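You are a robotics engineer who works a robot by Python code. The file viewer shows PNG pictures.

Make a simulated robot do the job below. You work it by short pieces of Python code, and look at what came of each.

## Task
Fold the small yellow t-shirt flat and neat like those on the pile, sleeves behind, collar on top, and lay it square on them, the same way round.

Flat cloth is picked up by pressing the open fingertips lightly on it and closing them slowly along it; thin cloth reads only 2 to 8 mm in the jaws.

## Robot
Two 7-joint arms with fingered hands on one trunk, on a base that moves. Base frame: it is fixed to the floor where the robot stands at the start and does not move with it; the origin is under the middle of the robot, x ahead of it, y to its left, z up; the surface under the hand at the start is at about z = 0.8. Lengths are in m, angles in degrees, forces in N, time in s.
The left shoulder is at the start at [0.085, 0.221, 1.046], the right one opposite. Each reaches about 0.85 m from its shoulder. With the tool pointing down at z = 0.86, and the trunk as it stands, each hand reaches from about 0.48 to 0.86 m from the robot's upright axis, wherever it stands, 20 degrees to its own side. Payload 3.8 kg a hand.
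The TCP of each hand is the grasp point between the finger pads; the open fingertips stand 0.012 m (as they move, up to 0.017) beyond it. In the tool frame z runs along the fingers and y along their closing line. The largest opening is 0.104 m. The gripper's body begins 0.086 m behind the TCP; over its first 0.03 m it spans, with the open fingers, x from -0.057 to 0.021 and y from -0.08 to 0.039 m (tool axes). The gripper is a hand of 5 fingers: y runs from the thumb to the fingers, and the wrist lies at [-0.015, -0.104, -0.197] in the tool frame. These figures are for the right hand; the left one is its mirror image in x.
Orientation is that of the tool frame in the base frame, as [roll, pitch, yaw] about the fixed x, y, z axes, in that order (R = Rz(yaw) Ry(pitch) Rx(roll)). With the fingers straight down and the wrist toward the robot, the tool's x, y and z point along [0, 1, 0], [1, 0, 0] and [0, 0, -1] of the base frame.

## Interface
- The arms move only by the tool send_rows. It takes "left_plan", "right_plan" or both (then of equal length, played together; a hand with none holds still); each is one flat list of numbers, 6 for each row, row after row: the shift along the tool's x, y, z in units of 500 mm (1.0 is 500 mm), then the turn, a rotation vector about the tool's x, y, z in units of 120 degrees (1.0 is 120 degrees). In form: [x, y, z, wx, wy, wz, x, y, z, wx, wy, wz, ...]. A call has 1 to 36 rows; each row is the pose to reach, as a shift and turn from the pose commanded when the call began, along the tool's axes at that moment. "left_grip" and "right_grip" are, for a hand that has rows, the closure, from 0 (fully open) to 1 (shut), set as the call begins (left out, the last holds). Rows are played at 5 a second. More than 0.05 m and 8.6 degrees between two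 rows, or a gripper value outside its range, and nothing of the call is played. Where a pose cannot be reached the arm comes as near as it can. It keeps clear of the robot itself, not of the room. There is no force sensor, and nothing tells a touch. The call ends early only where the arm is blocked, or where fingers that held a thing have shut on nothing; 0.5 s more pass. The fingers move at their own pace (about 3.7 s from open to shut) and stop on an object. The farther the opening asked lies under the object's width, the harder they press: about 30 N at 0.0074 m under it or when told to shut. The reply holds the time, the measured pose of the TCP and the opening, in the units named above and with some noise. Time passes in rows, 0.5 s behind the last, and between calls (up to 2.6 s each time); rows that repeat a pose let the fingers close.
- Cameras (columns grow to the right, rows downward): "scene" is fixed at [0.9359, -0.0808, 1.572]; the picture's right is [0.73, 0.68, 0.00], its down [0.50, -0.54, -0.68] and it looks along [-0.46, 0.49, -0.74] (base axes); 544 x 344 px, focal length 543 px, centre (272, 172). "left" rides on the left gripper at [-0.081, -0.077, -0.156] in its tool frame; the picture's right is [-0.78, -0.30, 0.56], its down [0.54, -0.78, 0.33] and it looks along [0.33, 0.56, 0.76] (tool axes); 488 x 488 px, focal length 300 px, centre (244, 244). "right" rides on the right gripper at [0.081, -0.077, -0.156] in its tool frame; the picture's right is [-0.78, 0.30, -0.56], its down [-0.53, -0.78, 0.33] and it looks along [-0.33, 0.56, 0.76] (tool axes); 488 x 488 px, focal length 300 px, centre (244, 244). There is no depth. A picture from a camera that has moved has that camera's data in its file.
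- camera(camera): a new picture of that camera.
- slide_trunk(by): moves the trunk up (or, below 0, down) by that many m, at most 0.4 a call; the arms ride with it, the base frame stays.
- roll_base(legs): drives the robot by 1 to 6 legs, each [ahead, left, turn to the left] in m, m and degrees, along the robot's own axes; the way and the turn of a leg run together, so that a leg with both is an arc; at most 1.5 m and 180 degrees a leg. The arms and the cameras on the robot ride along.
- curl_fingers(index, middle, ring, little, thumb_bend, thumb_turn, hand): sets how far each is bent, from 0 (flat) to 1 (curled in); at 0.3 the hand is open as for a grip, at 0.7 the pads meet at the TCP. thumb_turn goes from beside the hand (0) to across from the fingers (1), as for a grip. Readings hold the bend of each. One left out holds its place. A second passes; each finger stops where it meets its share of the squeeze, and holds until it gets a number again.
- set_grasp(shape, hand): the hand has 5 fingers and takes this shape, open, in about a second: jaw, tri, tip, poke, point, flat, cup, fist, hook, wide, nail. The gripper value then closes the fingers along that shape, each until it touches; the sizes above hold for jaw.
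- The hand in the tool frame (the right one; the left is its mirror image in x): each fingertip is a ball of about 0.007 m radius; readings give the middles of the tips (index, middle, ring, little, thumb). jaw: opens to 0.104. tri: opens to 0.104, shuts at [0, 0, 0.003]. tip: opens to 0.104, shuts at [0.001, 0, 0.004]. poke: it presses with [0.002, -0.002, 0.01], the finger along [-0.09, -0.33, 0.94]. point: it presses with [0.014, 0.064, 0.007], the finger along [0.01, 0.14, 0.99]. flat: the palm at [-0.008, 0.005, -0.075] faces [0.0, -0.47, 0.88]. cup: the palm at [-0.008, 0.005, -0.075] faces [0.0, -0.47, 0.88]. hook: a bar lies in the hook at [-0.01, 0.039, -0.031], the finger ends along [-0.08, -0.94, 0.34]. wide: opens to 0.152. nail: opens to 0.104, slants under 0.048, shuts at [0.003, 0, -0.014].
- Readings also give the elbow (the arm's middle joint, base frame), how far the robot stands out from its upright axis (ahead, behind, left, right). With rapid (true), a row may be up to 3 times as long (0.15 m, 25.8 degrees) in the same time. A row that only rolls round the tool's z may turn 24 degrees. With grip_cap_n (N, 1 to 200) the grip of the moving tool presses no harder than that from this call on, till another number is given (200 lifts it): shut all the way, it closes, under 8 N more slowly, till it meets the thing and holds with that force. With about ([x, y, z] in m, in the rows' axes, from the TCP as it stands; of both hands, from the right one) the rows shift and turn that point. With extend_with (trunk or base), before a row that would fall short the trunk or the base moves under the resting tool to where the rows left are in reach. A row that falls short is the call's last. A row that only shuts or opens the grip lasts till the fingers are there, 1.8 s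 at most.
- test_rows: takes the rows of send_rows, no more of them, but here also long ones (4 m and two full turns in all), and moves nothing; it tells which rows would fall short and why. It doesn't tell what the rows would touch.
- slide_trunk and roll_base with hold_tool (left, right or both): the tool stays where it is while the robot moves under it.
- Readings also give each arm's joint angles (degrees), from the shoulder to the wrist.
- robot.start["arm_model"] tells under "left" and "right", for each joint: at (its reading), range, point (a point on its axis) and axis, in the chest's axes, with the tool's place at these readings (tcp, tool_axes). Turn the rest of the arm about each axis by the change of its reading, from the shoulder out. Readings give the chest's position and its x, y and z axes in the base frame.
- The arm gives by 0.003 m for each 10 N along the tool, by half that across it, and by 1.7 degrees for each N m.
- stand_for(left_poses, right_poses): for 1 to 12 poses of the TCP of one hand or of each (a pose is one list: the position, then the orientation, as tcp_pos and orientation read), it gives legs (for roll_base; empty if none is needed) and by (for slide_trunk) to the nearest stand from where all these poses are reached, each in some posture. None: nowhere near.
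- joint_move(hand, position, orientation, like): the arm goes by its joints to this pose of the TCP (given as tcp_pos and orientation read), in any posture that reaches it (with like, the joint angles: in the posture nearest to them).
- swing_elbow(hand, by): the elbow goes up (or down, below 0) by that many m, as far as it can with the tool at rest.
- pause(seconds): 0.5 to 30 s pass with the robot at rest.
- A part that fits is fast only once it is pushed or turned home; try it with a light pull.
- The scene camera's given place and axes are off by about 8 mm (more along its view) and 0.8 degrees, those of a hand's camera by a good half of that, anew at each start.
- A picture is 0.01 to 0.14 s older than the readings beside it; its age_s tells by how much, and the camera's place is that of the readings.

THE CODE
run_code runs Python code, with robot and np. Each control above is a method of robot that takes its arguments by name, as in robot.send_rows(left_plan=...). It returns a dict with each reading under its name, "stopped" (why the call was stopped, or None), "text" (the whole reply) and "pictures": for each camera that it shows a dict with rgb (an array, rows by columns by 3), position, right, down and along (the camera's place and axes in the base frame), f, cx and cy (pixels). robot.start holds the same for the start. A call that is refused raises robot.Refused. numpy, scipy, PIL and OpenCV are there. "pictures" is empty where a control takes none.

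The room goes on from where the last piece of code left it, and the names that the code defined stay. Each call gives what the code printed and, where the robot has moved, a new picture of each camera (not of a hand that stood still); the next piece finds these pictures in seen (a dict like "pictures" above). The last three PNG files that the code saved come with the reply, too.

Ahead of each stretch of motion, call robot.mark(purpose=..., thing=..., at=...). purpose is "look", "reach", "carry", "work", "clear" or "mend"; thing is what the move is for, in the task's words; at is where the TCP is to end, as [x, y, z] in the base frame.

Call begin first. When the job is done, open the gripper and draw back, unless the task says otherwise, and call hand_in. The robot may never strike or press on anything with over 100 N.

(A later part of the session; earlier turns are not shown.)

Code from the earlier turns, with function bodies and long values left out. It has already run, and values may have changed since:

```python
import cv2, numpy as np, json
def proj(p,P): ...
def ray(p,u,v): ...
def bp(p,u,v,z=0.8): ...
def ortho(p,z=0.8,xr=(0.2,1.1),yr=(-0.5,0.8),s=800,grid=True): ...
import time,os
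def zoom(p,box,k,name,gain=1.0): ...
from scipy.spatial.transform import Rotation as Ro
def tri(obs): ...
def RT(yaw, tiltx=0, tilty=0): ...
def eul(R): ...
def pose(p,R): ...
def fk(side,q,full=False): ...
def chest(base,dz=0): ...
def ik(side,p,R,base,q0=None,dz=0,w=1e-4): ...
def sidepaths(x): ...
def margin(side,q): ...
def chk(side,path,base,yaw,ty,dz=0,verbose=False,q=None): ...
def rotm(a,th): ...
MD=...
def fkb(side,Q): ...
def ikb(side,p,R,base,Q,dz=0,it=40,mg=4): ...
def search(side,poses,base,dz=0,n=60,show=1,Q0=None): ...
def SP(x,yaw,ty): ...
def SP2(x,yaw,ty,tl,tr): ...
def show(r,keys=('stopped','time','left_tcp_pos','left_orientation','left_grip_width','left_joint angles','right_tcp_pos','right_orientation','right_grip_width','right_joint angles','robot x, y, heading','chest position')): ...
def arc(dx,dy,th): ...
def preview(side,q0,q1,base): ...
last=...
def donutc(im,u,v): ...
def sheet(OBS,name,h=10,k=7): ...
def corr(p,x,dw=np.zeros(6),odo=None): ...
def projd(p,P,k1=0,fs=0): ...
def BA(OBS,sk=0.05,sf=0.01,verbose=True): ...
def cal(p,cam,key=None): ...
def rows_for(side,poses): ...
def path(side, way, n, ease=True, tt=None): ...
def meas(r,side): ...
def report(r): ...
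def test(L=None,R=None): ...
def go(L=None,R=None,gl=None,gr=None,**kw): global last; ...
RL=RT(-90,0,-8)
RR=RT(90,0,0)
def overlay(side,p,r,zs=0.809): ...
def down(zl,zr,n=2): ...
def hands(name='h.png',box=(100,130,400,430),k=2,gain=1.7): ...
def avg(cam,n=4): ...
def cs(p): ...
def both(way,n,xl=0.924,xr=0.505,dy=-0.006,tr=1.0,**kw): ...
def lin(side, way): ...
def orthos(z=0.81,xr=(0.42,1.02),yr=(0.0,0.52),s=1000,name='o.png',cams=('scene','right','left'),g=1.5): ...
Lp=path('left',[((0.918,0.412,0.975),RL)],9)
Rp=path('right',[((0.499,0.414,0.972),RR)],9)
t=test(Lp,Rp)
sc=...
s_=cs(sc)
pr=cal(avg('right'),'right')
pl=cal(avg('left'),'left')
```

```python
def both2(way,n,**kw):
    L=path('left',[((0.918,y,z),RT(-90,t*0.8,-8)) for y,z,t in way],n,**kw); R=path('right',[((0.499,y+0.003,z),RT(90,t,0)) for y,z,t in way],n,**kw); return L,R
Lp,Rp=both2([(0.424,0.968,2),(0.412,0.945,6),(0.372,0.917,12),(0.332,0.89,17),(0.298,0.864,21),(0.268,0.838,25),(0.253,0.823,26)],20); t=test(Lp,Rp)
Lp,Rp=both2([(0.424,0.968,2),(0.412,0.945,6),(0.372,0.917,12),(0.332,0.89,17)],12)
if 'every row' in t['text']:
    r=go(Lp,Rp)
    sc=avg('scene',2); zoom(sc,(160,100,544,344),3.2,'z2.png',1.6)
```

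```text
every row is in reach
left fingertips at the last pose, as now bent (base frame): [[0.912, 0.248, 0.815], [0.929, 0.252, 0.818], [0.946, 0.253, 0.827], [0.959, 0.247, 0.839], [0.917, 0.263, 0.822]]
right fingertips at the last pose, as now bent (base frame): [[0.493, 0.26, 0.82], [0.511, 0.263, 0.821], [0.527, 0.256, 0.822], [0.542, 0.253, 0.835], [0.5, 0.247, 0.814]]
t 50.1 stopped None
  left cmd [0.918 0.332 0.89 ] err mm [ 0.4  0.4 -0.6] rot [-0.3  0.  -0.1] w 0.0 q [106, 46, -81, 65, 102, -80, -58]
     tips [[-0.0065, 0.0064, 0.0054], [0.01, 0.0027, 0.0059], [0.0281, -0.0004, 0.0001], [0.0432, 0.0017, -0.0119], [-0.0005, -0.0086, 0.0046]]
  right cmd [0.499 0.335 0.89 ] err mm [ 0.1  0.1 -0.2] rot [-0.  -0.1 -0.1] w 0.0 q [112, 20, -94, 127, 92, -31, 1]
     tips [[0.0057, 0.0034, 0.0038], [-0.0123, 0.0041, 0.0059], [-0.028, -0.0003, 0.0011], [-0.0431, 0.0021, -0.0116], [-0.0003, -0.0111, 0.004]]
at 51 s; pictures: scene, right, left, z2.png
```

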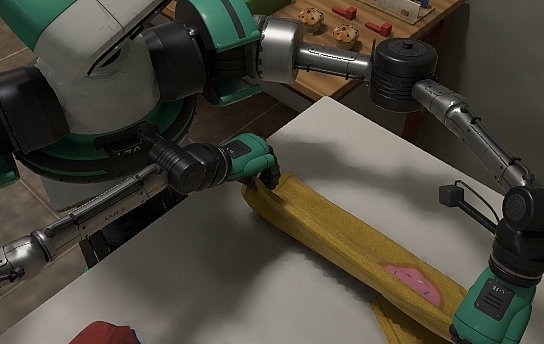

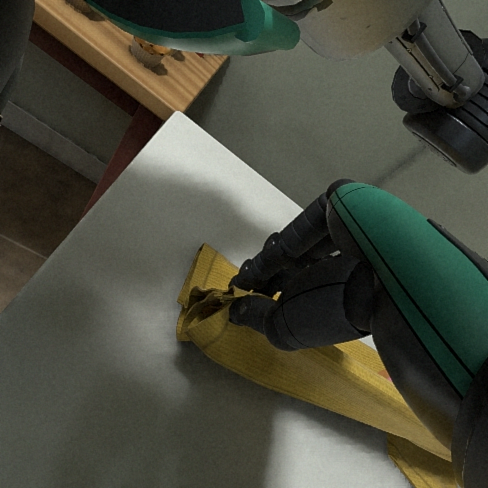

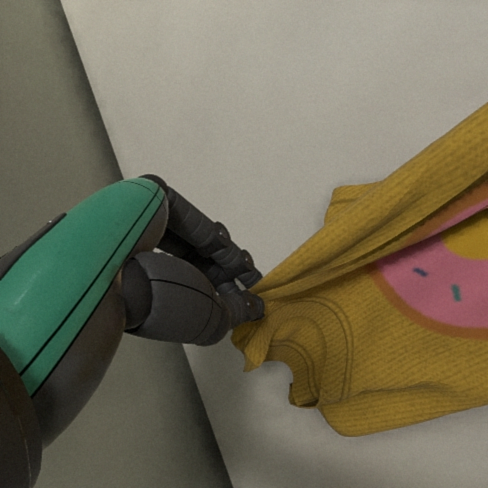

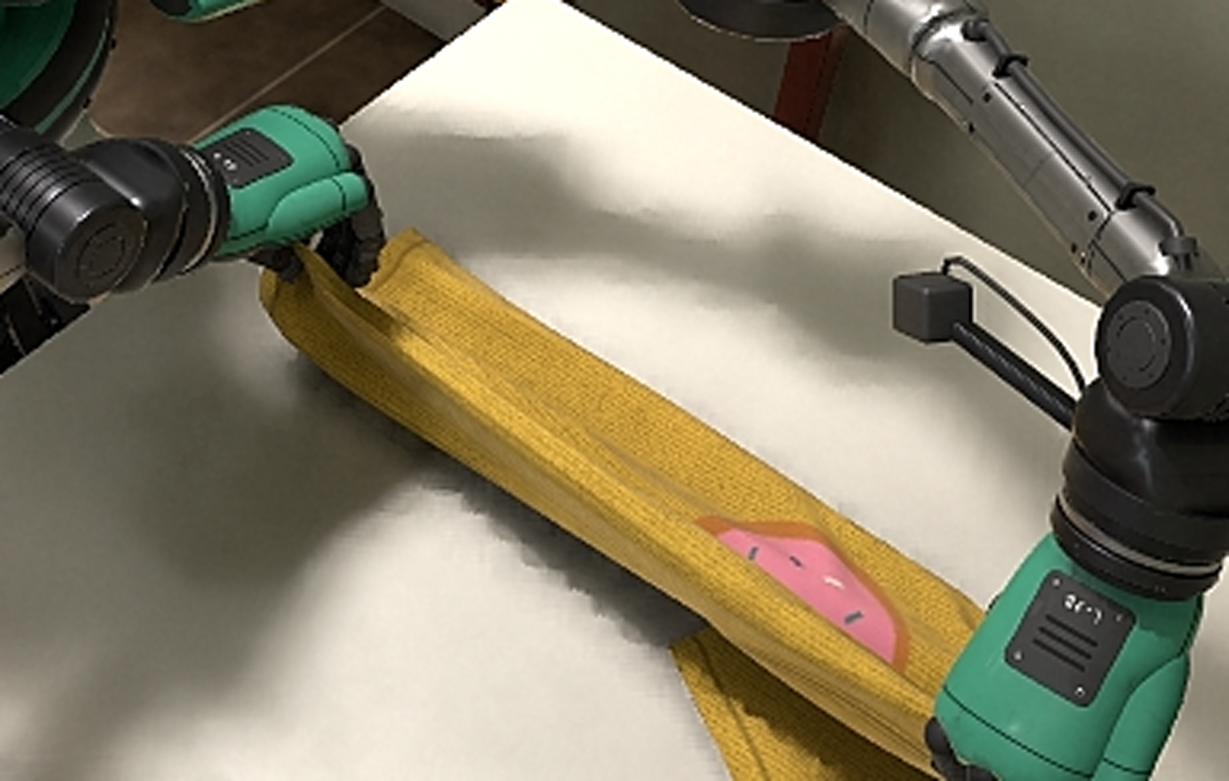

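```python
Lp,Rp=both2([(0.296,0.864,21),(0.267,0.838,25),(0.253,0.823,26)],9)
r=go(Lp,Rp)
orthos(z=0.815,yr=(0.1,0.5),s=1300)
```

```text
t 53.9 stopped None
  left cmd [0.918 0.253 0.823] err mm [-0.2  0.  -0.8] rot [-0.2 -0.2  0.1] w 0.0 q [102, 33, -85, 60, 93, -75, -49]
     tips [[-0.0065, 0.0064, 0.0054], [0.01, 0.0027, 0.0059], [0.0281, -0.0004, 0.0001], [0.0432, 0.0017, -0.0119], [-0.0005, -0.0086, 0.0046]]
  right cmd [0.499 0.256 0.823] err mm [ 0.1 -0.7  0.1] rot [-0.2 -0.   0. ] w 0.0 q [93, 43, -97, 133, 102, -26, -33]
     tips [[0.0057, 0.0034, 0.0038], [-0.0123, 0.0041, 0.0059], [-0.028, -0.0003, 0.0011], [-0.0431, 0.0021, -0.0116], [-0.0003, -0.0111, 0.004]]
at 57 s; pictures: scene, right, left, o.png
```

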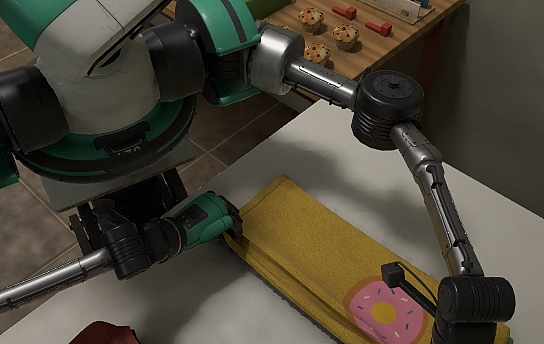

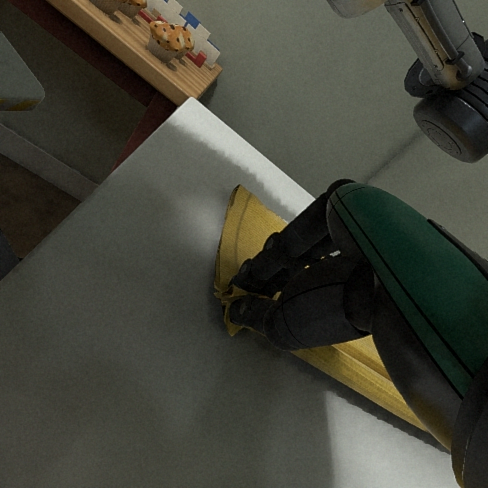

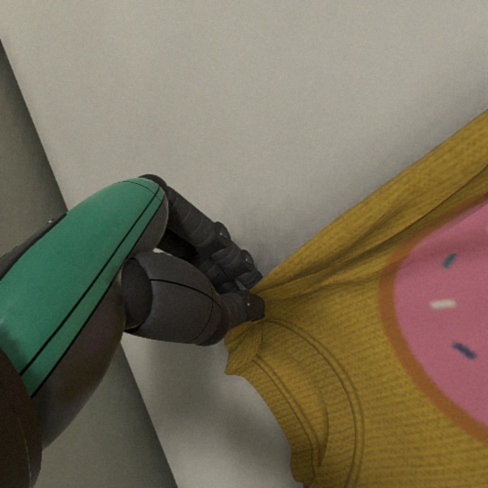

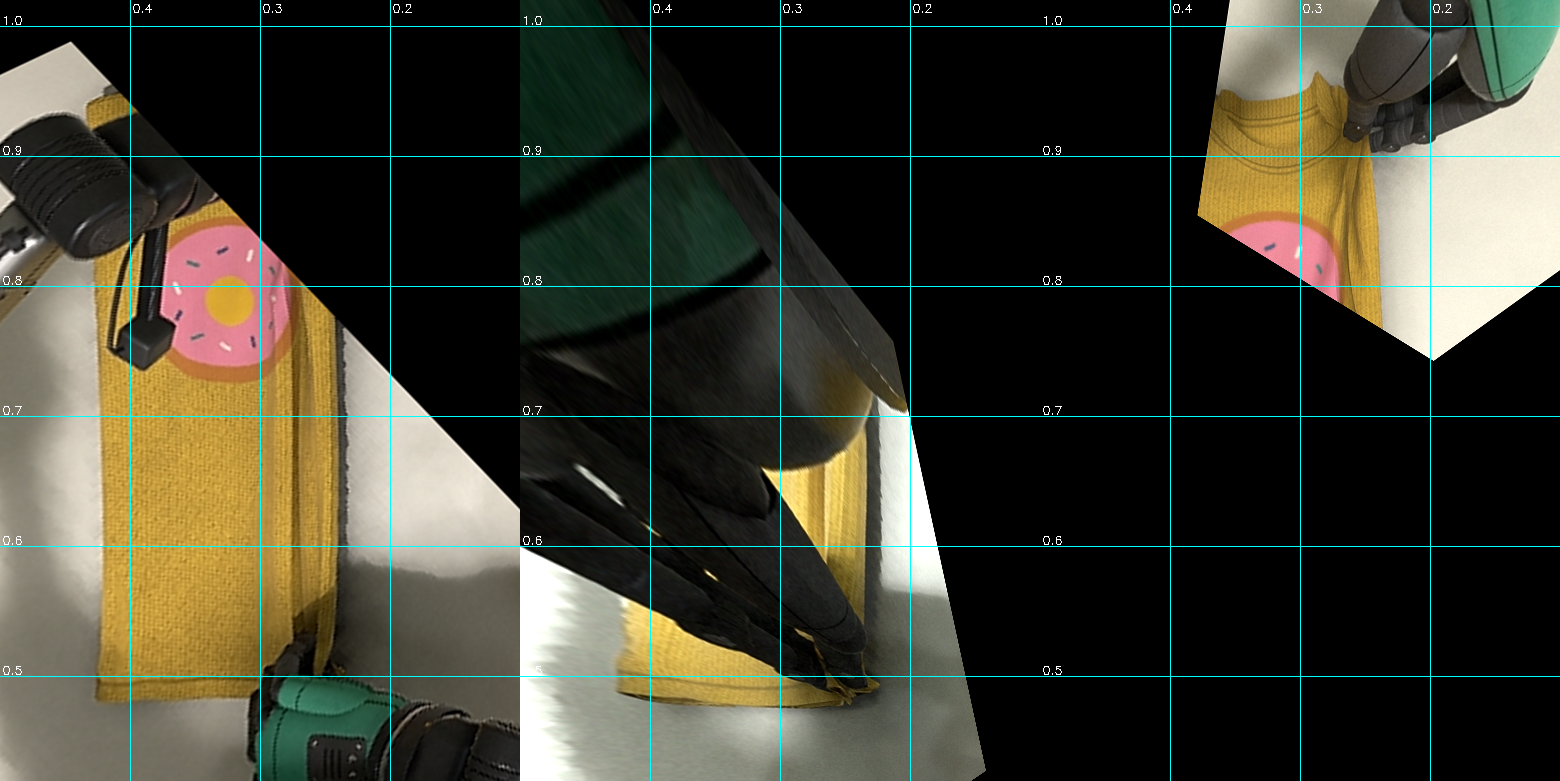

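```python
pr=avg('right',8); zoom(pr,(190,260,310,370),9,'z1.png',3.0)
sc=avg('scene',6); zoom(sc,(190,170,350,344),6,'z2.png',2.2)
```

```text
at 67 s; pictures: z1.png, z2.png
```

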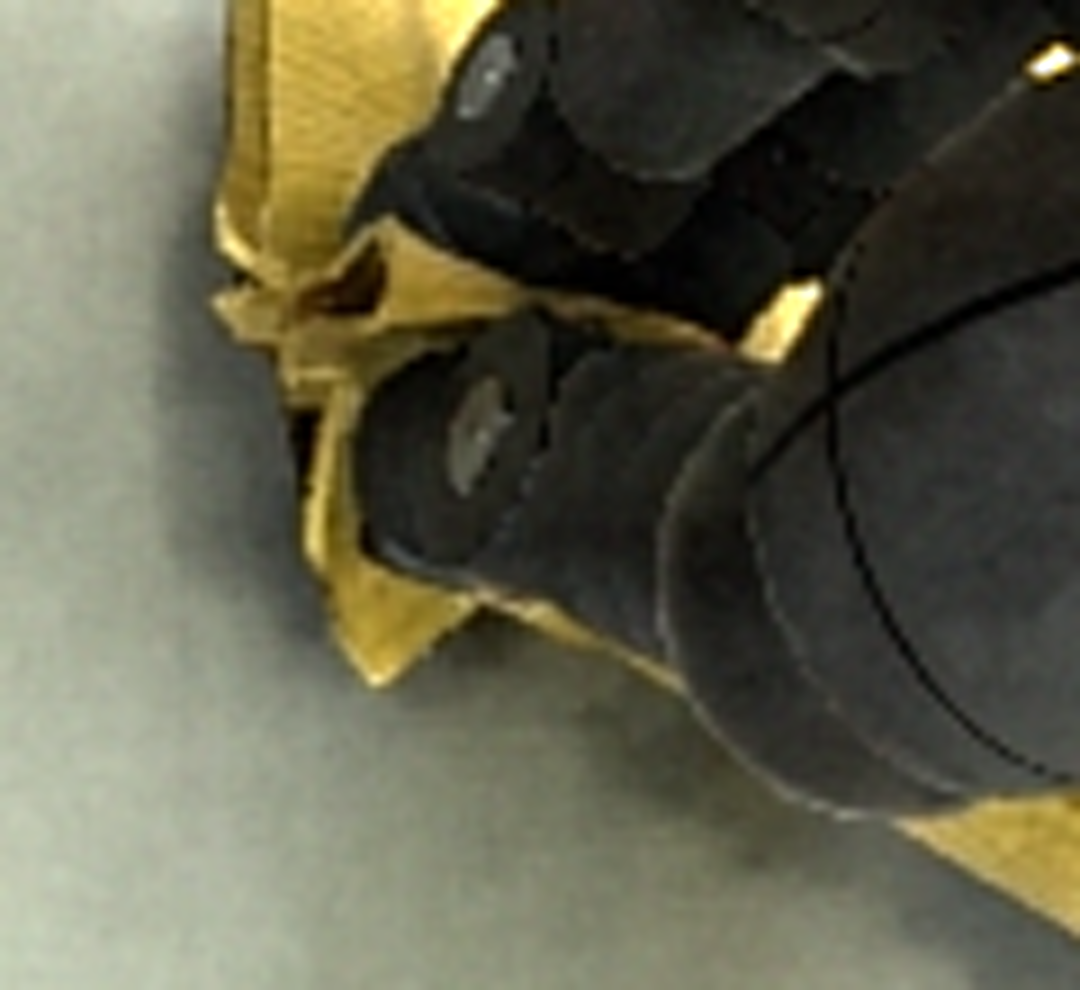

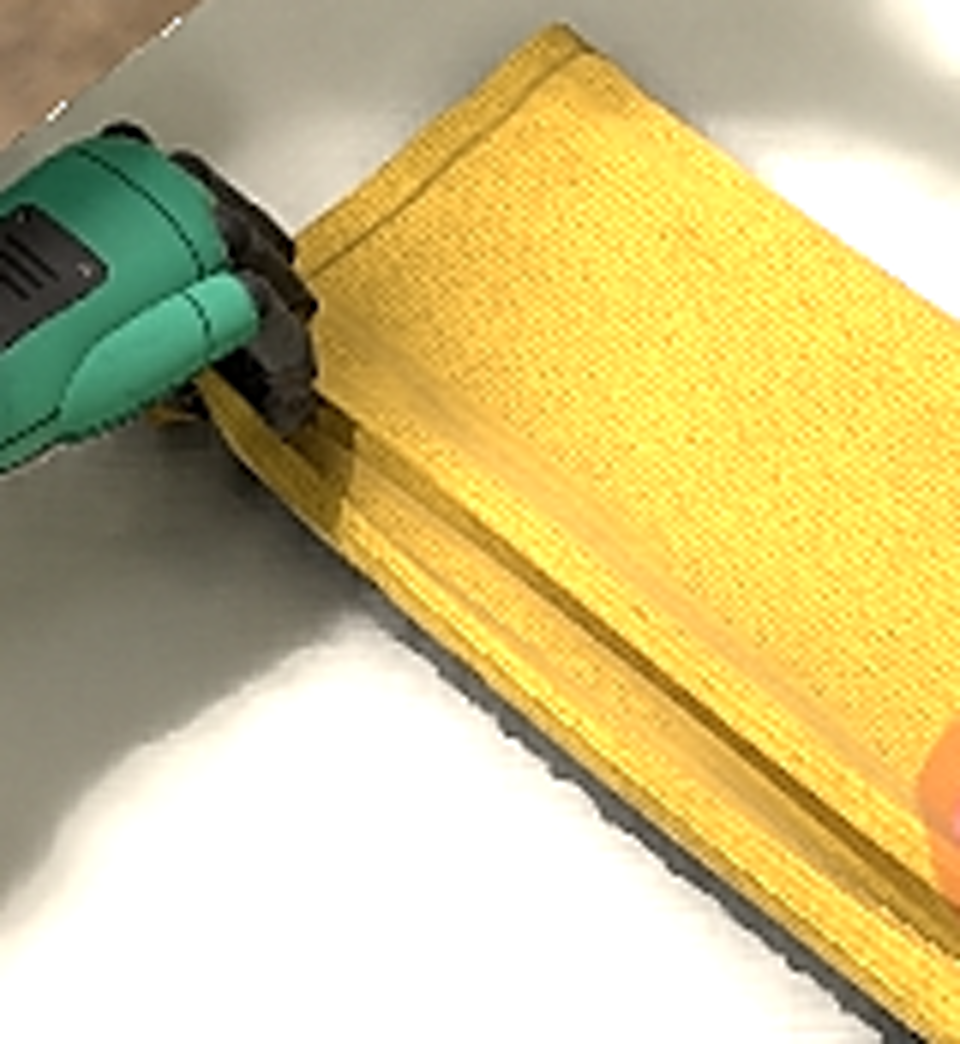

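```python
robot.mark(purpose='clear',thing='let go of the right fold of the yellow t-shirt',at=[0.917,0.24,0.875])
Lp=lin('left',[(3,(0.918,0.251,0.825),RT(-90,21,-8)),(3,(0.918,0.245,0.835),RT(-90,19,-8)),(4,(0.917,0.24,0.875),RT(-90,8,-8))])
Rp=lin('right',[(3,(0.499,0.254,0.825),RT(90,26,0)),(3,(0.499,0.248,0.835),RT(90,24,0)),(4,(0.499,0.243,0.875),RT(90,12,0))])
t=test(Lp,Rp)
if 'every row' in t['text']:
    r=go(Lp,Rp,0.42,0.42)
    orthos(z=0.815,yr=(0.1,0.5),s=1300)
```

```text
every row is in reach
left fingertips at the last pose, as now bent (base frame): [[0.911, 0.235, 0.868], [0.928, 0.238, 0.87], [0.945, 0.24, 0.879], [0.958, 0.236, 0.892], [0.916, 0.25, 0.872]]
right fingertips at the last pose, as now bent (base frame): [[0.493, 0.247, 0.872], [0.511, 0.249, 0.87], [0.527, 0.243, 0.874], [0.542, 0.242, 0.887], [0.5, 0.233, 0.869]]
t 69.9 stopped None
  left cmd [0.917 0.24  0.875] err mm [ 0.4 -0.5 -0.6] rot [-0.1 -0.1 -0. ] w 0.0602 q [103, 37, -79, 62, 102, -74, -53]
     tips [[-0.006, 0.0376, 0.004], [0.0111, 0.0374, 0.003], [0.0271, 0.0369, 0.0], [0.0425, 0.0403, -0.0123], [-0.0001, -0.0386, 0.0028]]
  right cmd [0.499 0.243 0.875] err mm [ 0.4 -0.5  0.1] rot [-0.1 -0.1 -0.1] w 0.0613 q [111, 38, -94, 134, 103, -38, -14]
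     tips [[0.0054, 0.0372, 0.004], [-0.0107, 0.0373, 0.0044], [-0.0268, 0.0382, 0.0006], [-0.0424, 0.0399, -0.0122], [0.0003, -0.0385, 0.0031]]
at 70 s; pictures: scene, right, left, o.png
```

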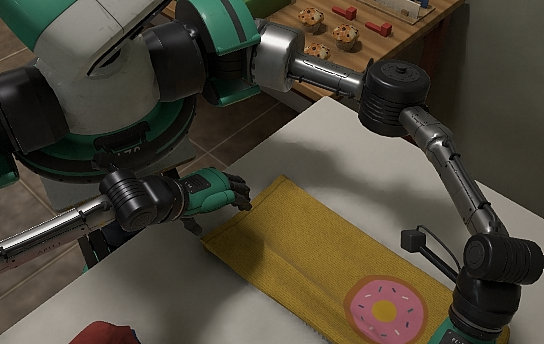

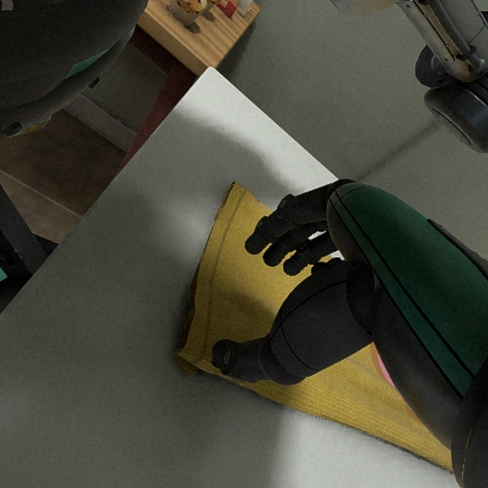

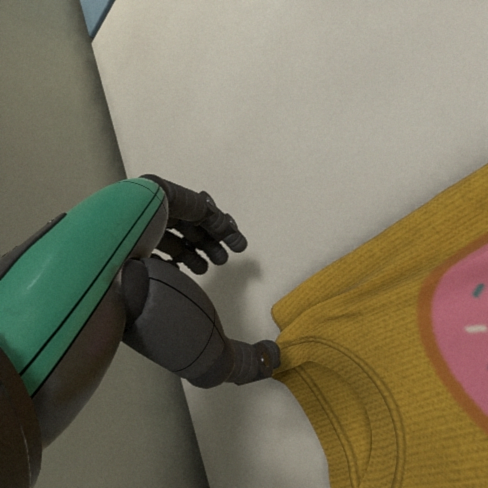

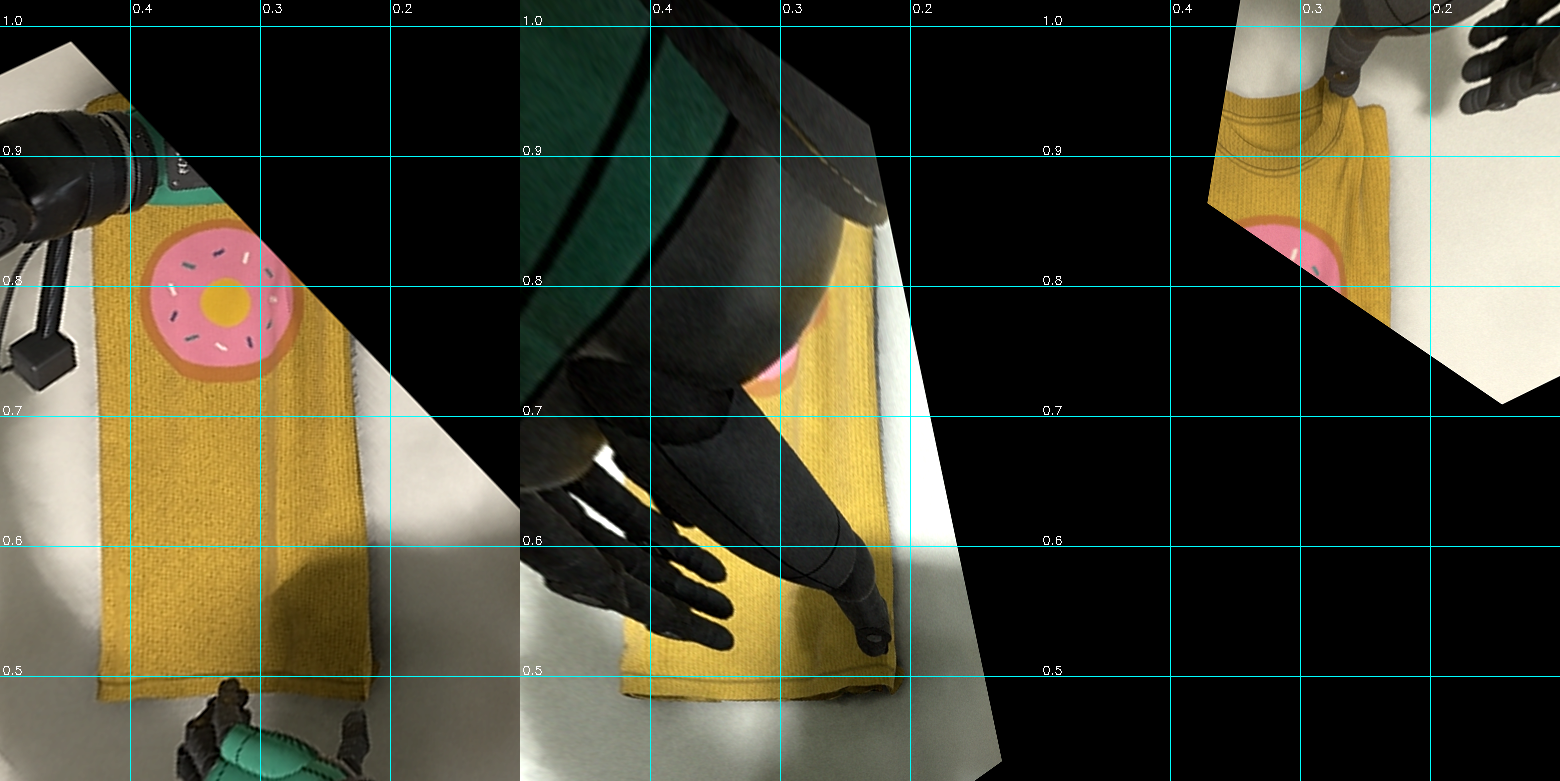

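```python
def Rz(a): return Ro.from_euler('z',a,degrees=True).as_matrix()
def pair(c,psi,pitch=0,half=0.078,toe=14,roll=6,dzl=0,dzr=0):
    # c: middle of the fold line; psi: direction of the collar; pitch>0: fingers point toward the collar
    out=[]
    for sgn,dz in ((1,dzl),(-1,dzr)):
        R=Rz(psi)@Ro.from_euler('y',-pitch,degrees=True).as_matrix()@Rz(-sgn*toe)@Ro.from_euler('x',-sgn*roll,degrees=True).as_matrix()@RT(0)
        out.append((np.array(c,float)+Rz(psi)@[0,sgn*half,0]+[0,0,dz],R))
    return out
l,r_=pair((0,0,0),0); print('cams',l[0]+l[1]@[-0.081,-0.077,-0.156],r_[0]+r_[1]@[0.081,-0.077,-0.156],'wrists',l[0]+l[1]@[0.015,-0.104,-0.197])
fin=[pair((0.603,0.03,1.10),96.5,0),pair((0.615,-0.075,0.98),96.5,12),pair((0.628,-0.19,0.875),96.5,25),pair((0.631,-0.215,0.93),96.5,15)]
r=robot.stand_for(left_poses=[pose(*f[0]) for f in fin],right_poses=[pose(*f[1]) for f in fin]); print(r.get('legs'),r.get('by'))
ini=[pair((0.712,0.325,0.82),1.5),pair((0.80,0.325,0.95),1.5),pair((0.86,0.325,1.07),1.5)]
r=robot.stand_for(left_poses=[pose(*f[0]) for f in ini],right_poses=[pose(*f[1]) for f in ini]); print(r.get('legs'),r.get('by'))
print(last['robot x, y, heading'],last['chest position'],last['stands out'])
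base=tuple(last['robot x, y, heading'])
for i,s in enumerate(('left','right')):
    print('now:'); search(s,[f[i] for f in ini],base,Q0=last[s+'_joint angles']); search(s,[f[i] for f in ini],base,n=80,show=3)
```

```text
cams [-0.09025621  0.03428665  0.16361222] [-0.09025621 -0.03428665  0.16361222] wrists [-0.09232012  0.13761502  0.19435289]
None None
[[0.075, 0.0, 0.0], [0.0, 0.0, 15.0]] 0.0
[0.2075, 0.2328, -15.5] [0.2565, 0.2197, 1.0553] [0.74, 0.38, 0.44, 0.43]
now:
   left [ 91. 100. -83. 140.  61. -54.  54.] err [0 0 0] mg 4.0 19.0 elb [0.41 0.71 1.06] minz 1.05
   left [ 118.  101. -109.  140.   60.  -58.   52.] err [0 0 0] mg 4.0 21.0 elb [0.4  0.71 1.03] minz 1.03
   left [-31.  74.  43. 140.  58. -65.  47.] err [0 0 0] mg 4.0 20.0 elb [0.4  0.71 0.99] minz 0.99
   left [ 34. 111. -32. 140.  62. -40.  65.] err [0 0 0] mg 4.0 18.0 elb [0.42 0.69 1.14] minz 1.13
now:
   right [107.  13. -97. 102.  58. -61.  70.] err [0 0 0] mg 7.0 24.0 elb [ 0.5  -0.12  1.05] minz 1.05
   right [110.  13. -99. 102.  60. -59.  71.] err [0 0 0] mg 8.0 24.0 elb [ 0.5  -0.12  1.07] minz 1.07
   right [ 106.   13.  -96.  102. -122.   62. -111.] err [0 0 0] mg 7.0 24.0 elb [ 0.5  -0.12  1.05] minz 1.05
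   right [  37.  -17.  -23.  101. -160.   90.  168.] err [ 97 109  89] mg 4.0 4.0 elb [0.38 0.06 0.8 ] minz 0.8
at 70 s; pictures: scene
```

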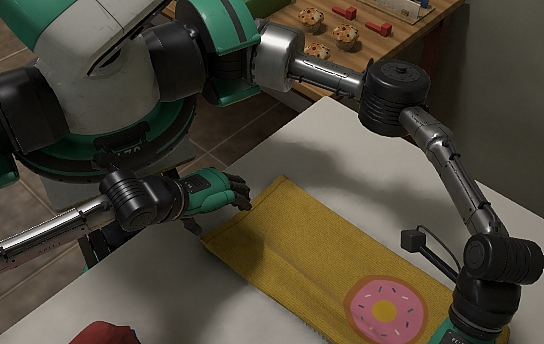

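```python
def score(side,poses,base,Q0,dz=0):
    rg=MD[side]['rg']; Q=np.atleast_2d(Q0)
    Q,e,_=ikb(side,*poses[0],base,Q,dz,it=30); E=[];M=[];Qs=[]
    for p,R in poses:
        Q,e,pts=ikb(side,p,R,base,Q,dz,it=14); E.append(e); M.append(np.minimum(Q-rg[:,0],rg[:,1]-Q).min(1)); Qs.append(Q)
    E=np.array(E).max(0);M=np.array(M).min(0); i=np.argmin(E-1e-4*M); return E[i],M[i],np.array(Qs)[:,i]
QL0=[[91,100,-83,130,61,-54,54],[100,60,-80,100,70,-70,100]]; QR0=[[107,13,-97,102,58,-61,70],[100,50,-80,90,80,-70,10]]
res=[];t0=time.time()
for th in (15,30,45,60):
    for bx in (0.05,0.12,0.19):
        row=''
        for by in (-0.15,-0.25,-0.35,-0.45,-0.55):
            el,ml,_=score('left',[f[0] for f in fin],(bx,by,th),QL0); er,mr,_=score('right',[f[1] for f in fin],(bx,by,th),QR0)
            row+=' | %5.2f L%3d/%2d R%3d/%2d'%(by,el*1000,ml,er*1000,mr)
        print(th,bx,row)
print(time.time()-t0)
for sub in ([2],[1,2],[0],[0,1,2]):
    r=robot.stand_for(left_poses=[pose(*fin[i][0]) for i in sub],right_poses=[pose(*fin[i][1]) for i in sub]); print(sub,r.get('legs'),r.get('by'))
```

```text
15 0.05  | -0.15 L122/ 4 R 45/ 4 | -0.25 L 94/ 4 R 88/ 4 | -0.35 L  0/ 5 R124/ 4 | -0.45 L  0/ 6 R230/ 4 | -0.55 L  0/ 6 R236/ 4
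15 0.12  | -0.15 L132/ 4 R  1/ 9 | -0.25 L 74/ 4 R 45/14 | -0.35 L  0/ 4 R 91/ 4 | -0.45 L  0/ 4 R144/ 4 | -0.55 L  0/ 4 R209/ 4
15 0.19  | -0.15 L 83/ 4 R  0/21 | -0.25 L 46/ 4 R  4/ 4 | -0.35 L119/ 4 R 57/ 4 | -0.45 L124/ 4 R120/ 4 | -0.55 L 11/ 4 R186/ 4
30 0.05  | -0.15 L166/ 4 R  2/ 7 | -0.25 L108/ 4 R 43/18 | -0.35 L 72/ 4 R 86/ 9 | -0.45 L  0/ 5 R131/ 4 | -0.55 L  0/ 6 R185/ 4
30 0.12  | -0.15 L143/ 4 R  0/17 | -0.25 L145/ 4 R  0/16 | -0.35 L 42/ 4 R 53/22 | -0.45 L  0/ 7 R102/ 8 | -0.55 L  0/ 7 R172/14
30 0.19  | -0.15 L133/ 4 R  0/13 | -0.25 L 65/ 4 R  0/25 | -0.35 L  7/ 4 R 15/16 | -0.45 L  0/ 6 R 76/14 | -0.55 L  0/ 6 R170/ 4
45 0.05  | -0.15 L227/ 4 R  0/ 9 | -0.25 L200/ 4 R  0/12 | -0.35 L102/ 4 R 70/ 4 | -0.45 L 45/ 4 R 90/ 4 | -0.55 L  7/ 4 R145/ 4
45 0.12  | -0.15 L231/ 4 R  0/12 | -0.25 L133/ 4 R  0/11 | -0.35 L115/ 4 R  2/ 8 | -0.45 L 22/ 4 R 60/24 | -0.55 L  0/ 7 R114/ 7
45 0.19  | -0.15 L246/ 4 R  0/16 | -0.25 L145/ 4 R  0/13 | -0.35 L118/ 4 R  0/21 | -0.45 L  0/ 6 R 30/24 | -0.55 L  0/ 7 R 89/21
60 0.05  | -0.15 L414/ 4 R  0/ 8 | -0.25 L278/ 4 R  0/14 | -0.35 L212/ 4 R  4/ 8 | -0.45 L111/ 4 R 58/19 | -0.55 L 95/ 4 R100/ 4
60 0.12  | -0.15 L299/ 4 R  0/13 | -0.25 L226/ 4 R  0/19 | -0.35 L120/ 4 R  0/14 | -0.45 L 75/ 4 R 19/16 | -0.55 L 66/ 4 R 74/24
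60 0.19  | -0.15 L207/ 4 R  0/ 4 | -0.25 L210/ 4 R  0/13 | -0.35 L 90/ 4 R  0/20 | -0.45 L 71/ 4 R  0/21 | -0.55 L  0/ 8 R138/ 4
3.296966791152954
[2] [[0.075, -0.75, 0.0], [0.0, 0.0, 60.0]] -0.1
[1, 2] None None
[0] [[0.075, -0.3, 0.0], [0.0, 0.0, 60.0]] 0.0
[0, 1, 2] None None
at 70 s; pictures: scene
```

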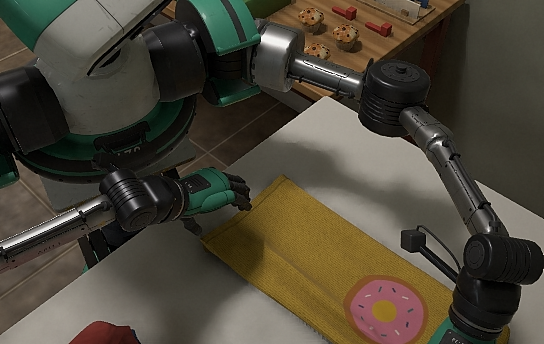

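```python
def pair2(c,psi,pl=0,pr=0,hl=0.08,hr=0.075,yl=0,yr=0):
    out=[]
    for sgn,h,pitch,yaw in ((1,hl,pl,-180+yl),(-1,hr,pr,yr)):
        R=Rz(psi)@Ro.from_euler('y',-pitch,degrees=True).as_matrix()@RT(yaw)
        out.append((np.array(c,float)+Rz(psi)@[0,sgn*h,0],R))
    return out
fin=[pair2((0.603,0.03,1.10),96.5),pair2((0.615,-0.075,0.98),96.5,10,12),pair2((0.628,-0.19,0.875),96.5,20,25),pair2((0.631,-0.215,0.93),96.5,12,15)]
ini=[pair2((0.712,0.325,0.82),1.5),pair2((0.78,0.325,0.95),1.5),pair2((0.82,0.325,1.07),1.5)]
QL0=[[103,37,-79,62,102,-74,-53],[100,60,-80,100,130,-70,-100],[80,65,-71,135,104,-65,-42]]
print('pinch')
for th in (-15,-30,-45,-60):
    for bx in (0.12,0.2):
        row=''
        for by in (0.15,0.23,0.3):
            el,ml,ql_=score('left',[f[0] for f in ini],(bx,by,th),QL0); er,mr,_=score('right',[f[1] for f in ini],(bx,by,th),QR0)
            row+=' | %5.2f L%3d/%2d R%3d/%2d'%(by,el*1000,ml,er*1000,mr)
        print(th,bx,row,ql_[0].round())
print('final')
for th in (-15,0,15,30):
    for bx in (0.0,0.08,0.16):
        row=''
        for by in (0.0,-0.1,-0.2,-0.3):
            el,ml,_=score('left',[f[0] for f in fin],(bx,by,th),QL0); er,mr,_=score('right',[f[1] for f in fin],(bx,by,th),QR0)
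            row+=' | %5.2f L%3d/%2d R%3d/%2d'%(by,el*1000,ml,er*1000,mr)
        print(th,bx,row)
search('left',[f[0] for f in ini],base,n=150,show=4);
```

```text
pinch
-15 0.12  |  0.15 L106/ 4 R 70/ 4 |  0.23 L 99/ 4 R 33/ 4 |  0.30 L 96/ 4 R 13/ 4 [ 110.   36. -105.   61.  124. -110. -138.]
-15 0.2  |  0.15 L 88/ 4 R 28/ 4 |  0.23 L 71/ 4 R  0/10 |  0.30 L 63/ 4 R  0/23 [ 106.   50.  -96.   88.  121. -106. -122.]
-30 0.12  |  0.15 L131/ 4 R175/ 4 |  0.23 L103/ 4 R110/ 4 |  0.30 L 89/ 4 R 73/ 4 [ 109.   66. -100.   80.  120. -110. -132.]
-30 0.2  |  0.15 L181/ 4 R111/ 4 |  0.23 L 99/ 4 R 52/ 4 |  0.30 L 70/ 4 R 19/ 4 [  88.   77.  -75.  103.  118. -109. -118.]
-45 0.12  |  0.15 L 81/ 4 R284/ 4 |  0.23 L 65/ 4 R210/ 4 |  0.30 L169/ 4 R156/ 4 [  92.   93.  -82.   91.  117. -111. -132.]
-45 0.2  |  0.15 L 56/ 4 R194/ 4 |  0.23 L 43/ 4 R147/ 4 |  0.30 L 37/ 4 R108/ 4 [  79.  105.  -73.  111.  123. -102. -126.]
-60 0.12  |  0.15 L 92/ 4 R405/ 4 |  0.23 L 70/ 4 R331/ 4 |  0.30 L 56/ 4 R281/ 4 [  71.  118.  -78.   95.  126. -102. -145.]
-60 0.2  |  0.15 L 75/ 4 R326/ 4 |  0.23 L 55/ 4 R263/ 4 |  0.30 L 45/ 4 R188/ 4 [  77.  131.  -83.  115.  126.  -96. -139.]
final
-15 0.0  |  0.00 L  0/29 R119/ 4 | -0.10 L  0/22 R118/ 4 | -0.20 L  0/13 R159/ 4 | -0.30 L  0/ 4 R213/ 4
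-15 0.08  |  0.00 L  0/31 R 78/ 4 | -0.10 L  0/23 R 70/ 4 | -0.20 L  0/13 R116/ 4 | -0.30 L  0/ 5 R184/ 4
-15 0.16  |  0.00 L  0/20 R  0/12 | -0.10 L  0/10 R 22/ 4 | -0.20 L  0/ 6 R 77/ 4 | -0.30 L  0/ 4 R136/ 4
0 0.0  |  0.00 L  7/ 4 R 54/ 4 | -0.10 L  0/25 R 76/ 4 | -0.20 L  0/18 R123/ 4 | -0.30 L  0/ 9 R146/ 4
0 0.08  |  0.00 L  0/13 R  0/17 | -0.10 L  0/28 R 21/11 | -0.20 L  0/19 R 59/ 4 | -0.30 L  0/ 9 R106/ 4
0 0.16  |  0.00 L  0/16 R  0/25 | -0.10 L  0/22 R  0/22 | -0.20 L  0/17 R 17/ 4 | -0.30 L  0/ 8 R 74/ 4
15 0.0  |  0.00 L 92/ 4 R  6/ 8 | -0.10 L 88/ 4 R 29/ 4 | -0.20 L  0/17 R 68/22 | -0.30 L  0/ 9 R102/ 4
15 0.08  |  0.00 L 68/ 4 R  0/22 | -0.10 L  0/10 R  0/24 | -0.20 L  0/21 R 13/15 | -0.30 L  0/13 R 53/ 4
15 0.16  |  0.00 L 44/ 4 R  0/15 | -0.10 L  0/17 R  0/25 | -0.20 L  0/23 R  0/28 | -0.30 L  0/14 R 15/ 4
30 0.0  |  0.00 L198/ 4 R  0/15 | -0.10 L112/ 4 R  0/19 | -0.20 L 46/ 4 R 21/24 | -0.30 L 18/ 4 R 59/24
30 0.08  |  0.00 L137/ 4 R  0/ 9 | -0.10 L 58/ 4 R  0/11 | -0.20 L  0/ 6 R  0/24 | -0.30 L  0/11 R 12/19
30 0.16  |  0.00 L116/ 4 R  0/13 | -0.10 L 33/ 4 R  0/12 | -0.20 L  0/16 R  0/18 | -0.30 L  0/14 R  0/32
   left [140. -19. 143.  92.  35.  90. -23.] err [ 7  0 60] mg 4.0 4.0 elb [0.56 0.28 1.19] minz 1.19
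   left [ 140.  -19.  143.   92. -145.  -90.  157.] err [ 7  0 60] mg 4.0 4.0 elb [0.56 0.28 1.19] minz 1.19
   left [-38. 130.  35.  94. -42.  93.  39.] err [ 0  2 68] mg 4.0 8.0 elb [0.58 0.58 1.15] minz 1.15
   left [ -42.  127.   41.   94.  135.  -95. -138.] err [ 0  2 68] mg 4.0 9.0 elb [0.58 0.59 1.13] minz 1.13
at 70 s; pictures: none, as the robot has not moved
```

```python
for b in [base,(0.2,0.3,-15),(0.2,0.25,-25),(0.24,0.26,-15)]:
  for yl in (0,15,30):
    ini=[pair2((0.712,0.325,0.87),1.5,yl=yl),pair2((0.712,0.325,0.82),1.5,yl=yl),pair2((0.76,0.325,0.93),1.5,15,0,yl=yl),pair2((0.80,0.325,1.06),1.5,28,0,yl=yl),pair2((0.75,0.30,1.10),30,20,0,yl=yl)]
    print(b,yl); search('left',[f[0] for f in ini],b,Q0=last['left_joint angles']); search('left',[f[0] for f in ini],b,n=100,show=2)
```

```text
(0.2075, 0.2328, -15.5) 0
   left [ 122.   61. -108.   94.  127. -110. -127.] err [0 0 0 0 0] mg 4.0 6.0 elb [0.57 0.61 1.09] minz 1.07
   left [-35. 128.  40.  94. -42. 100.  43.] err [0 0 0 0 0] mg 11.0 14.0 elb [0.57 0.59 1.15] minz 1.14
   left [ -36.  127.   42.   94.  138. -101. -136.] err [0 0 0 0 0] mg 8.0 13.0 elb [0.57 0.59 1.15] minz 1.13
(0.2075, 0.2328, -15.5) 15
   left [ 113.   65.  -96.   94.  127. -108. -114.] err [0 0 0 0 0] mg 4.0 8.0 elb [0.56 0.63 1.06] minz 1.05
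   left [-35. 123.  41.  94. -39.  96.  55.] err [0 0 0 0 0] mg 15.0 19.0 elb [0.55 0.61 1.14] minz 1.13
   left [ -35.  123.   42.   94.  140.  -96. -125.] err [0 0 0 0 0] mg 12.0 18.0 elb [0.55 0.61 1.14] minz 1.12
(0.2075, 0.2328, -15.5) 30
   left [ 103.   70.  -83.   96.  126. -103. -101.] err [0 0 0 0 0] mg 5.0 11.0 elb [0.54 0.64 1.04] minz 1.03
   left [-35. 117.  43.  96. -39.  92.  68.] err [0 0 0 0 0] mg 21.0 24.0 elb [0.54 0.63 1.13] minz 1.12
   left [ -34.  117.   42.   96.  141.  -92. -112.] err [0 0 0 0 0] mg 18.0 22.0 elb [0.54 0.63 1.13] minz 1.11
(0.2, 0.3, -15) 0
   left [ 118.   50. -104.   89.  129. -107. -122.] err [0 0 0 0 0] mg 4.0 8.0 elb [0.59 0.64 1.09] minz 1.07
   left [ -47.  135.   55.   89.  139. -100. -129.] err [0 0 0 0 0] mg 6.0 10.0 elb [0.59 0.62 1.13] minz 1.12
   left [ 135.   44. -128.   89.  140.  -99. -130.] err [0 0 0 0 0] mg 4.0 11.0 elb [0.59 0.62 1.14] minz 1.1
(0.2, 0.3, -15) 15
   left [ 109.   55.  -92.   90.  127. -105. -108.] err [0 0 0 0 0] mg 5.0 10.0 elb [0.58 0.65 1.06] minz 1.04
   left [ 129.   51. -118.   90.  -42.   97.   65.] err [0 0 0 0 0] mg 9.0 16.0 elb [0.58 0.65 1.11] minz 1.09
   left [ -47.  130.   55.   90.  141.  -95. -118.] err [0 0 0 0 0] mg 10.0 14.0 elb [0.58 0.64 1.13] minz 1.11
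(0.2, 0.3, -15) 30
   left [ 102.   59.  -83.   93.  126. -100.  -95.] err [0 0 0 0 0] mg 9.0 15.0 elb [0.57 0.67 1.04] minz 1.03
   left [ 122.   58. -108.   93.  -45.   93.   79.] err [0 0 0 0 0] mg 14.0 21.0 elb [0.57 0.67 1.09] minz 1.07
   left [ -45.  126.   53.   93.  143.  -88. -106.] err [0 0 0 0 0] mg 15.0 18.0 elb [0.56 0.66 1.13] minz 1.11
(0.2, 0.25, -25) 0
   left [ 128.   75. -112.  100.  125. -111. -124.] err [ 0  0  0 20 62] mg 4.0 5.0 elb [0.58 0.62 1.07] minz 1.06
   left [-14. 125.  14. 100. -37.  95.  40.] err [0 0 0 0 0] mg 13.0 18.0 elb [0.57 0.58 1.18] minz 1.17
   left [ -20.  116.   26.  100.  136. -100. -134.] err [0 0 0 0 0] mg 8.0 13.0 elb [0.57 0.6  1.15] minz 1.13
(0.2, 0.25, -25) 15
   left [ 102.   79.  -82.  100.  124. -110. -110.] err [0 0 0 0 0] mg 4.0 6.0 elb [0.56 0.63 1.04] minz 1.04
   left [-12. 117.  15. 100. -37.  93.  54.] err [0 0 0 0 0] mg 17.0 22.0 elb [0.56 0.61 1.16] minz 1.15
   left [ -16.  112.   23.  100.  138.  -97. -122.] err [0 0 0 0 0] mg 12.0 17.0 elb [0.56 0.62 1.13] minz 1.12
(0.2, 0.25, -25) 30
   left [  94.   84.  -75.  102.  126. -103. -100.] err [0 0 0 0 0] mg 4.0 10.0 elb [0.55 0.65 1.04] minz 1.04
   left [ -5. 110.  12. 102. -38.  90.  68.] err [0 0 0 0 0] mg 21.0 26.0 elb [0.54 0.63 1.13] minz 1.13
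   left [  -8.  106.   17.  102.  138.  -92. -110.] err [0 0 0 0 0] mg 18.0 22.0 elb [0.54 0.64 1.12] minz 1.11
(0.24, 0.26, -15) 0
   left [ 119.   61. -103.  101.  128. -108. -120.] err [0 0 0 0 0] mg 4.0 7.0 elb [0.6  0.64 1.08] minz 1.06
   left [-34. 128.  41. 101. -40.  96.  49.] err [0 0 0 0 0] mg 11.0 15.0 elb [0.59 0.62 1.16] minz 1.15
   left [ -37.  126.   46.  101.  138.  -98. -129.] err [0 0 0 0 0] mg 9.0 15.0 elb [0.59 0.62 1.15] minz 1.13
(0.24, 0.26, -15) 15
   left [ 107.   66.  -89.  102.  127. -105. -106.] err [0 0 0 0 0] mg 5.0 10.0 elb [0.59 0.66 1.05] minz 1.04
   left [-36. 122.  45. 102. -40.  93.  62.] err [0 0 0 0 0] mg 17.0 20.0 elb [0.58 0.64 1.14] minz 1.13
   left [ -33.  123.   41.  102.  142.  -92. -119.] err [0 0 0 0 0] mg 15.0 20.0 elb [0.58 0.64 1.15] minz 1.13
(0.24, 0.26, -15) 30
   left [  99.   70.  -80.  104.  126. -100.  -94.] err [0 0 0 0 0] mg 6.0 14.0 elb [0.57 0.67 1.04] minz 1.03
   left [-35. 116.  45. 104. -40.  88.  74.] err [0 0 0 0 0] mg 22.0 26.0 elb [0.57 0.66 1.12] minz 1.12
   left [ -33.  116.   43.  104.  141.  -87. -106.] err [0 0 0 0 0] mg 20.0 24.0 elb [0.57 0.66 1.13] minz 1.12
at 70 s; pictures: none, as the robot has not moved
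```

```python
def pair3(c,psi,pl=0,pr=0,hl=0.075,hr=0.073,yl=8,yr=0,rl=8,rr=0,dzl=0,dzr=0):
    out=[]
    for sgn,h,pitch,yaw,roll,dz in ((1,hl,pl,-180+yl,-rl,dzl),(-1,hr,pr,yr,rr,dzr)):
        R=Rz(psi)@Ro.from_euler('y',-pitch,degrees=True).as_matrix()@RT(yaw,roll)
        out.append((np.array(c,float)+Rz(psi)@[0,sgn*h,dz],R))
    return out
A=pair3((0.712,0.325,0.845),1.5)
Lp=path('left',[((0.86,0.37,0.895),RT(-120,-4,-5)),((0.74,0.403,0.885),RT(-162,-8,0)),A[0]],16)
Rp=path('right',[((0.56,0.235,0.895),RT(60,4,0)),((0.68,0.248,0.885),RT(12,0,0)),A[1]],16)
more=[pair3((0.712,0.325,0.815),1.5),pair3((0.742,0.325,0.815),1.5),pair3((0.78,0.325,0.93),1.5,15),pair3((0.82,0.325,1.06),1.5,28),pair3((0.76,0.30,1.10),30,20)]
t=test(Lp+[m[0] for m in more],Rp+[m[1] for m in more])
```

```text
every row is in reach
left fingertips at the last pose, as now bent (base frame): [[0.692, 0.348, 1.083], [0.702, 0.334, 1.086], [0.71, 0.321, 1.093], [0.713, 0.306, 1.106], [0.753, 0.388, 1.11]]
right fingertips at the last pose, as now bent (base frame): [[0.826, 0.26, 1.096], [0.835, 0.246, 1.096], [0.843, 0.232, 1.099], [0.852, 0.22, 1.112], [0.764, 0.218, 1.097]]
at 70 s; pictures: scene
```

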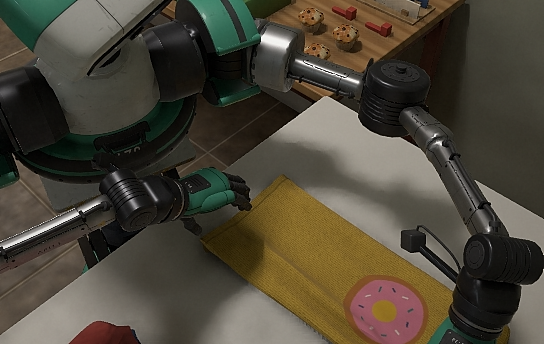

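```python
robot.mark(purpose='reach',thing='yellow t-shirt, middle fold line',at=[0.712,0.325,0.818])
r=go(Lp,Rp,0.33,0.33)
orthos(z=0.817,yr=(0.13,0.5),s=1400)
```

```text
t 73.6 stopped None
  left cmd [0.71  0.4   0.845] err mm [ 0.3  0.4 -0.5] rot [-0.1 -0.   0.2] w 0.0672 q [91, 66, -73, 95, 121, -110, -122]
     tips [[-0.0063, 0.0406, 0.0038], [0.0106, 0.0416, 0.0038], [0.0273, 0.0421, -0.0001], [0.0429, 0.0437, -0.0131], [0.0003, -0.0431, 0.0032]]
  right cmd [0.7139 0.252  0.845 ] err mm [ 0.2 -0.  -0.9] rot [ 0.2  0.  -0. ] w 0.0703 q [124, 3, -106, 100, 68, -67, 89]
     tips [[0.0061, 0.0431, 0.004], [-0.0106, 0.0415, 0.0047], [-0.0262, 0.0425, 0.001], [-0.0428, 0.0449, -0.0128], [0.0008, -0.0427, 0.0032]]
at 74 s; pictures: scene, right, left, o.png
```

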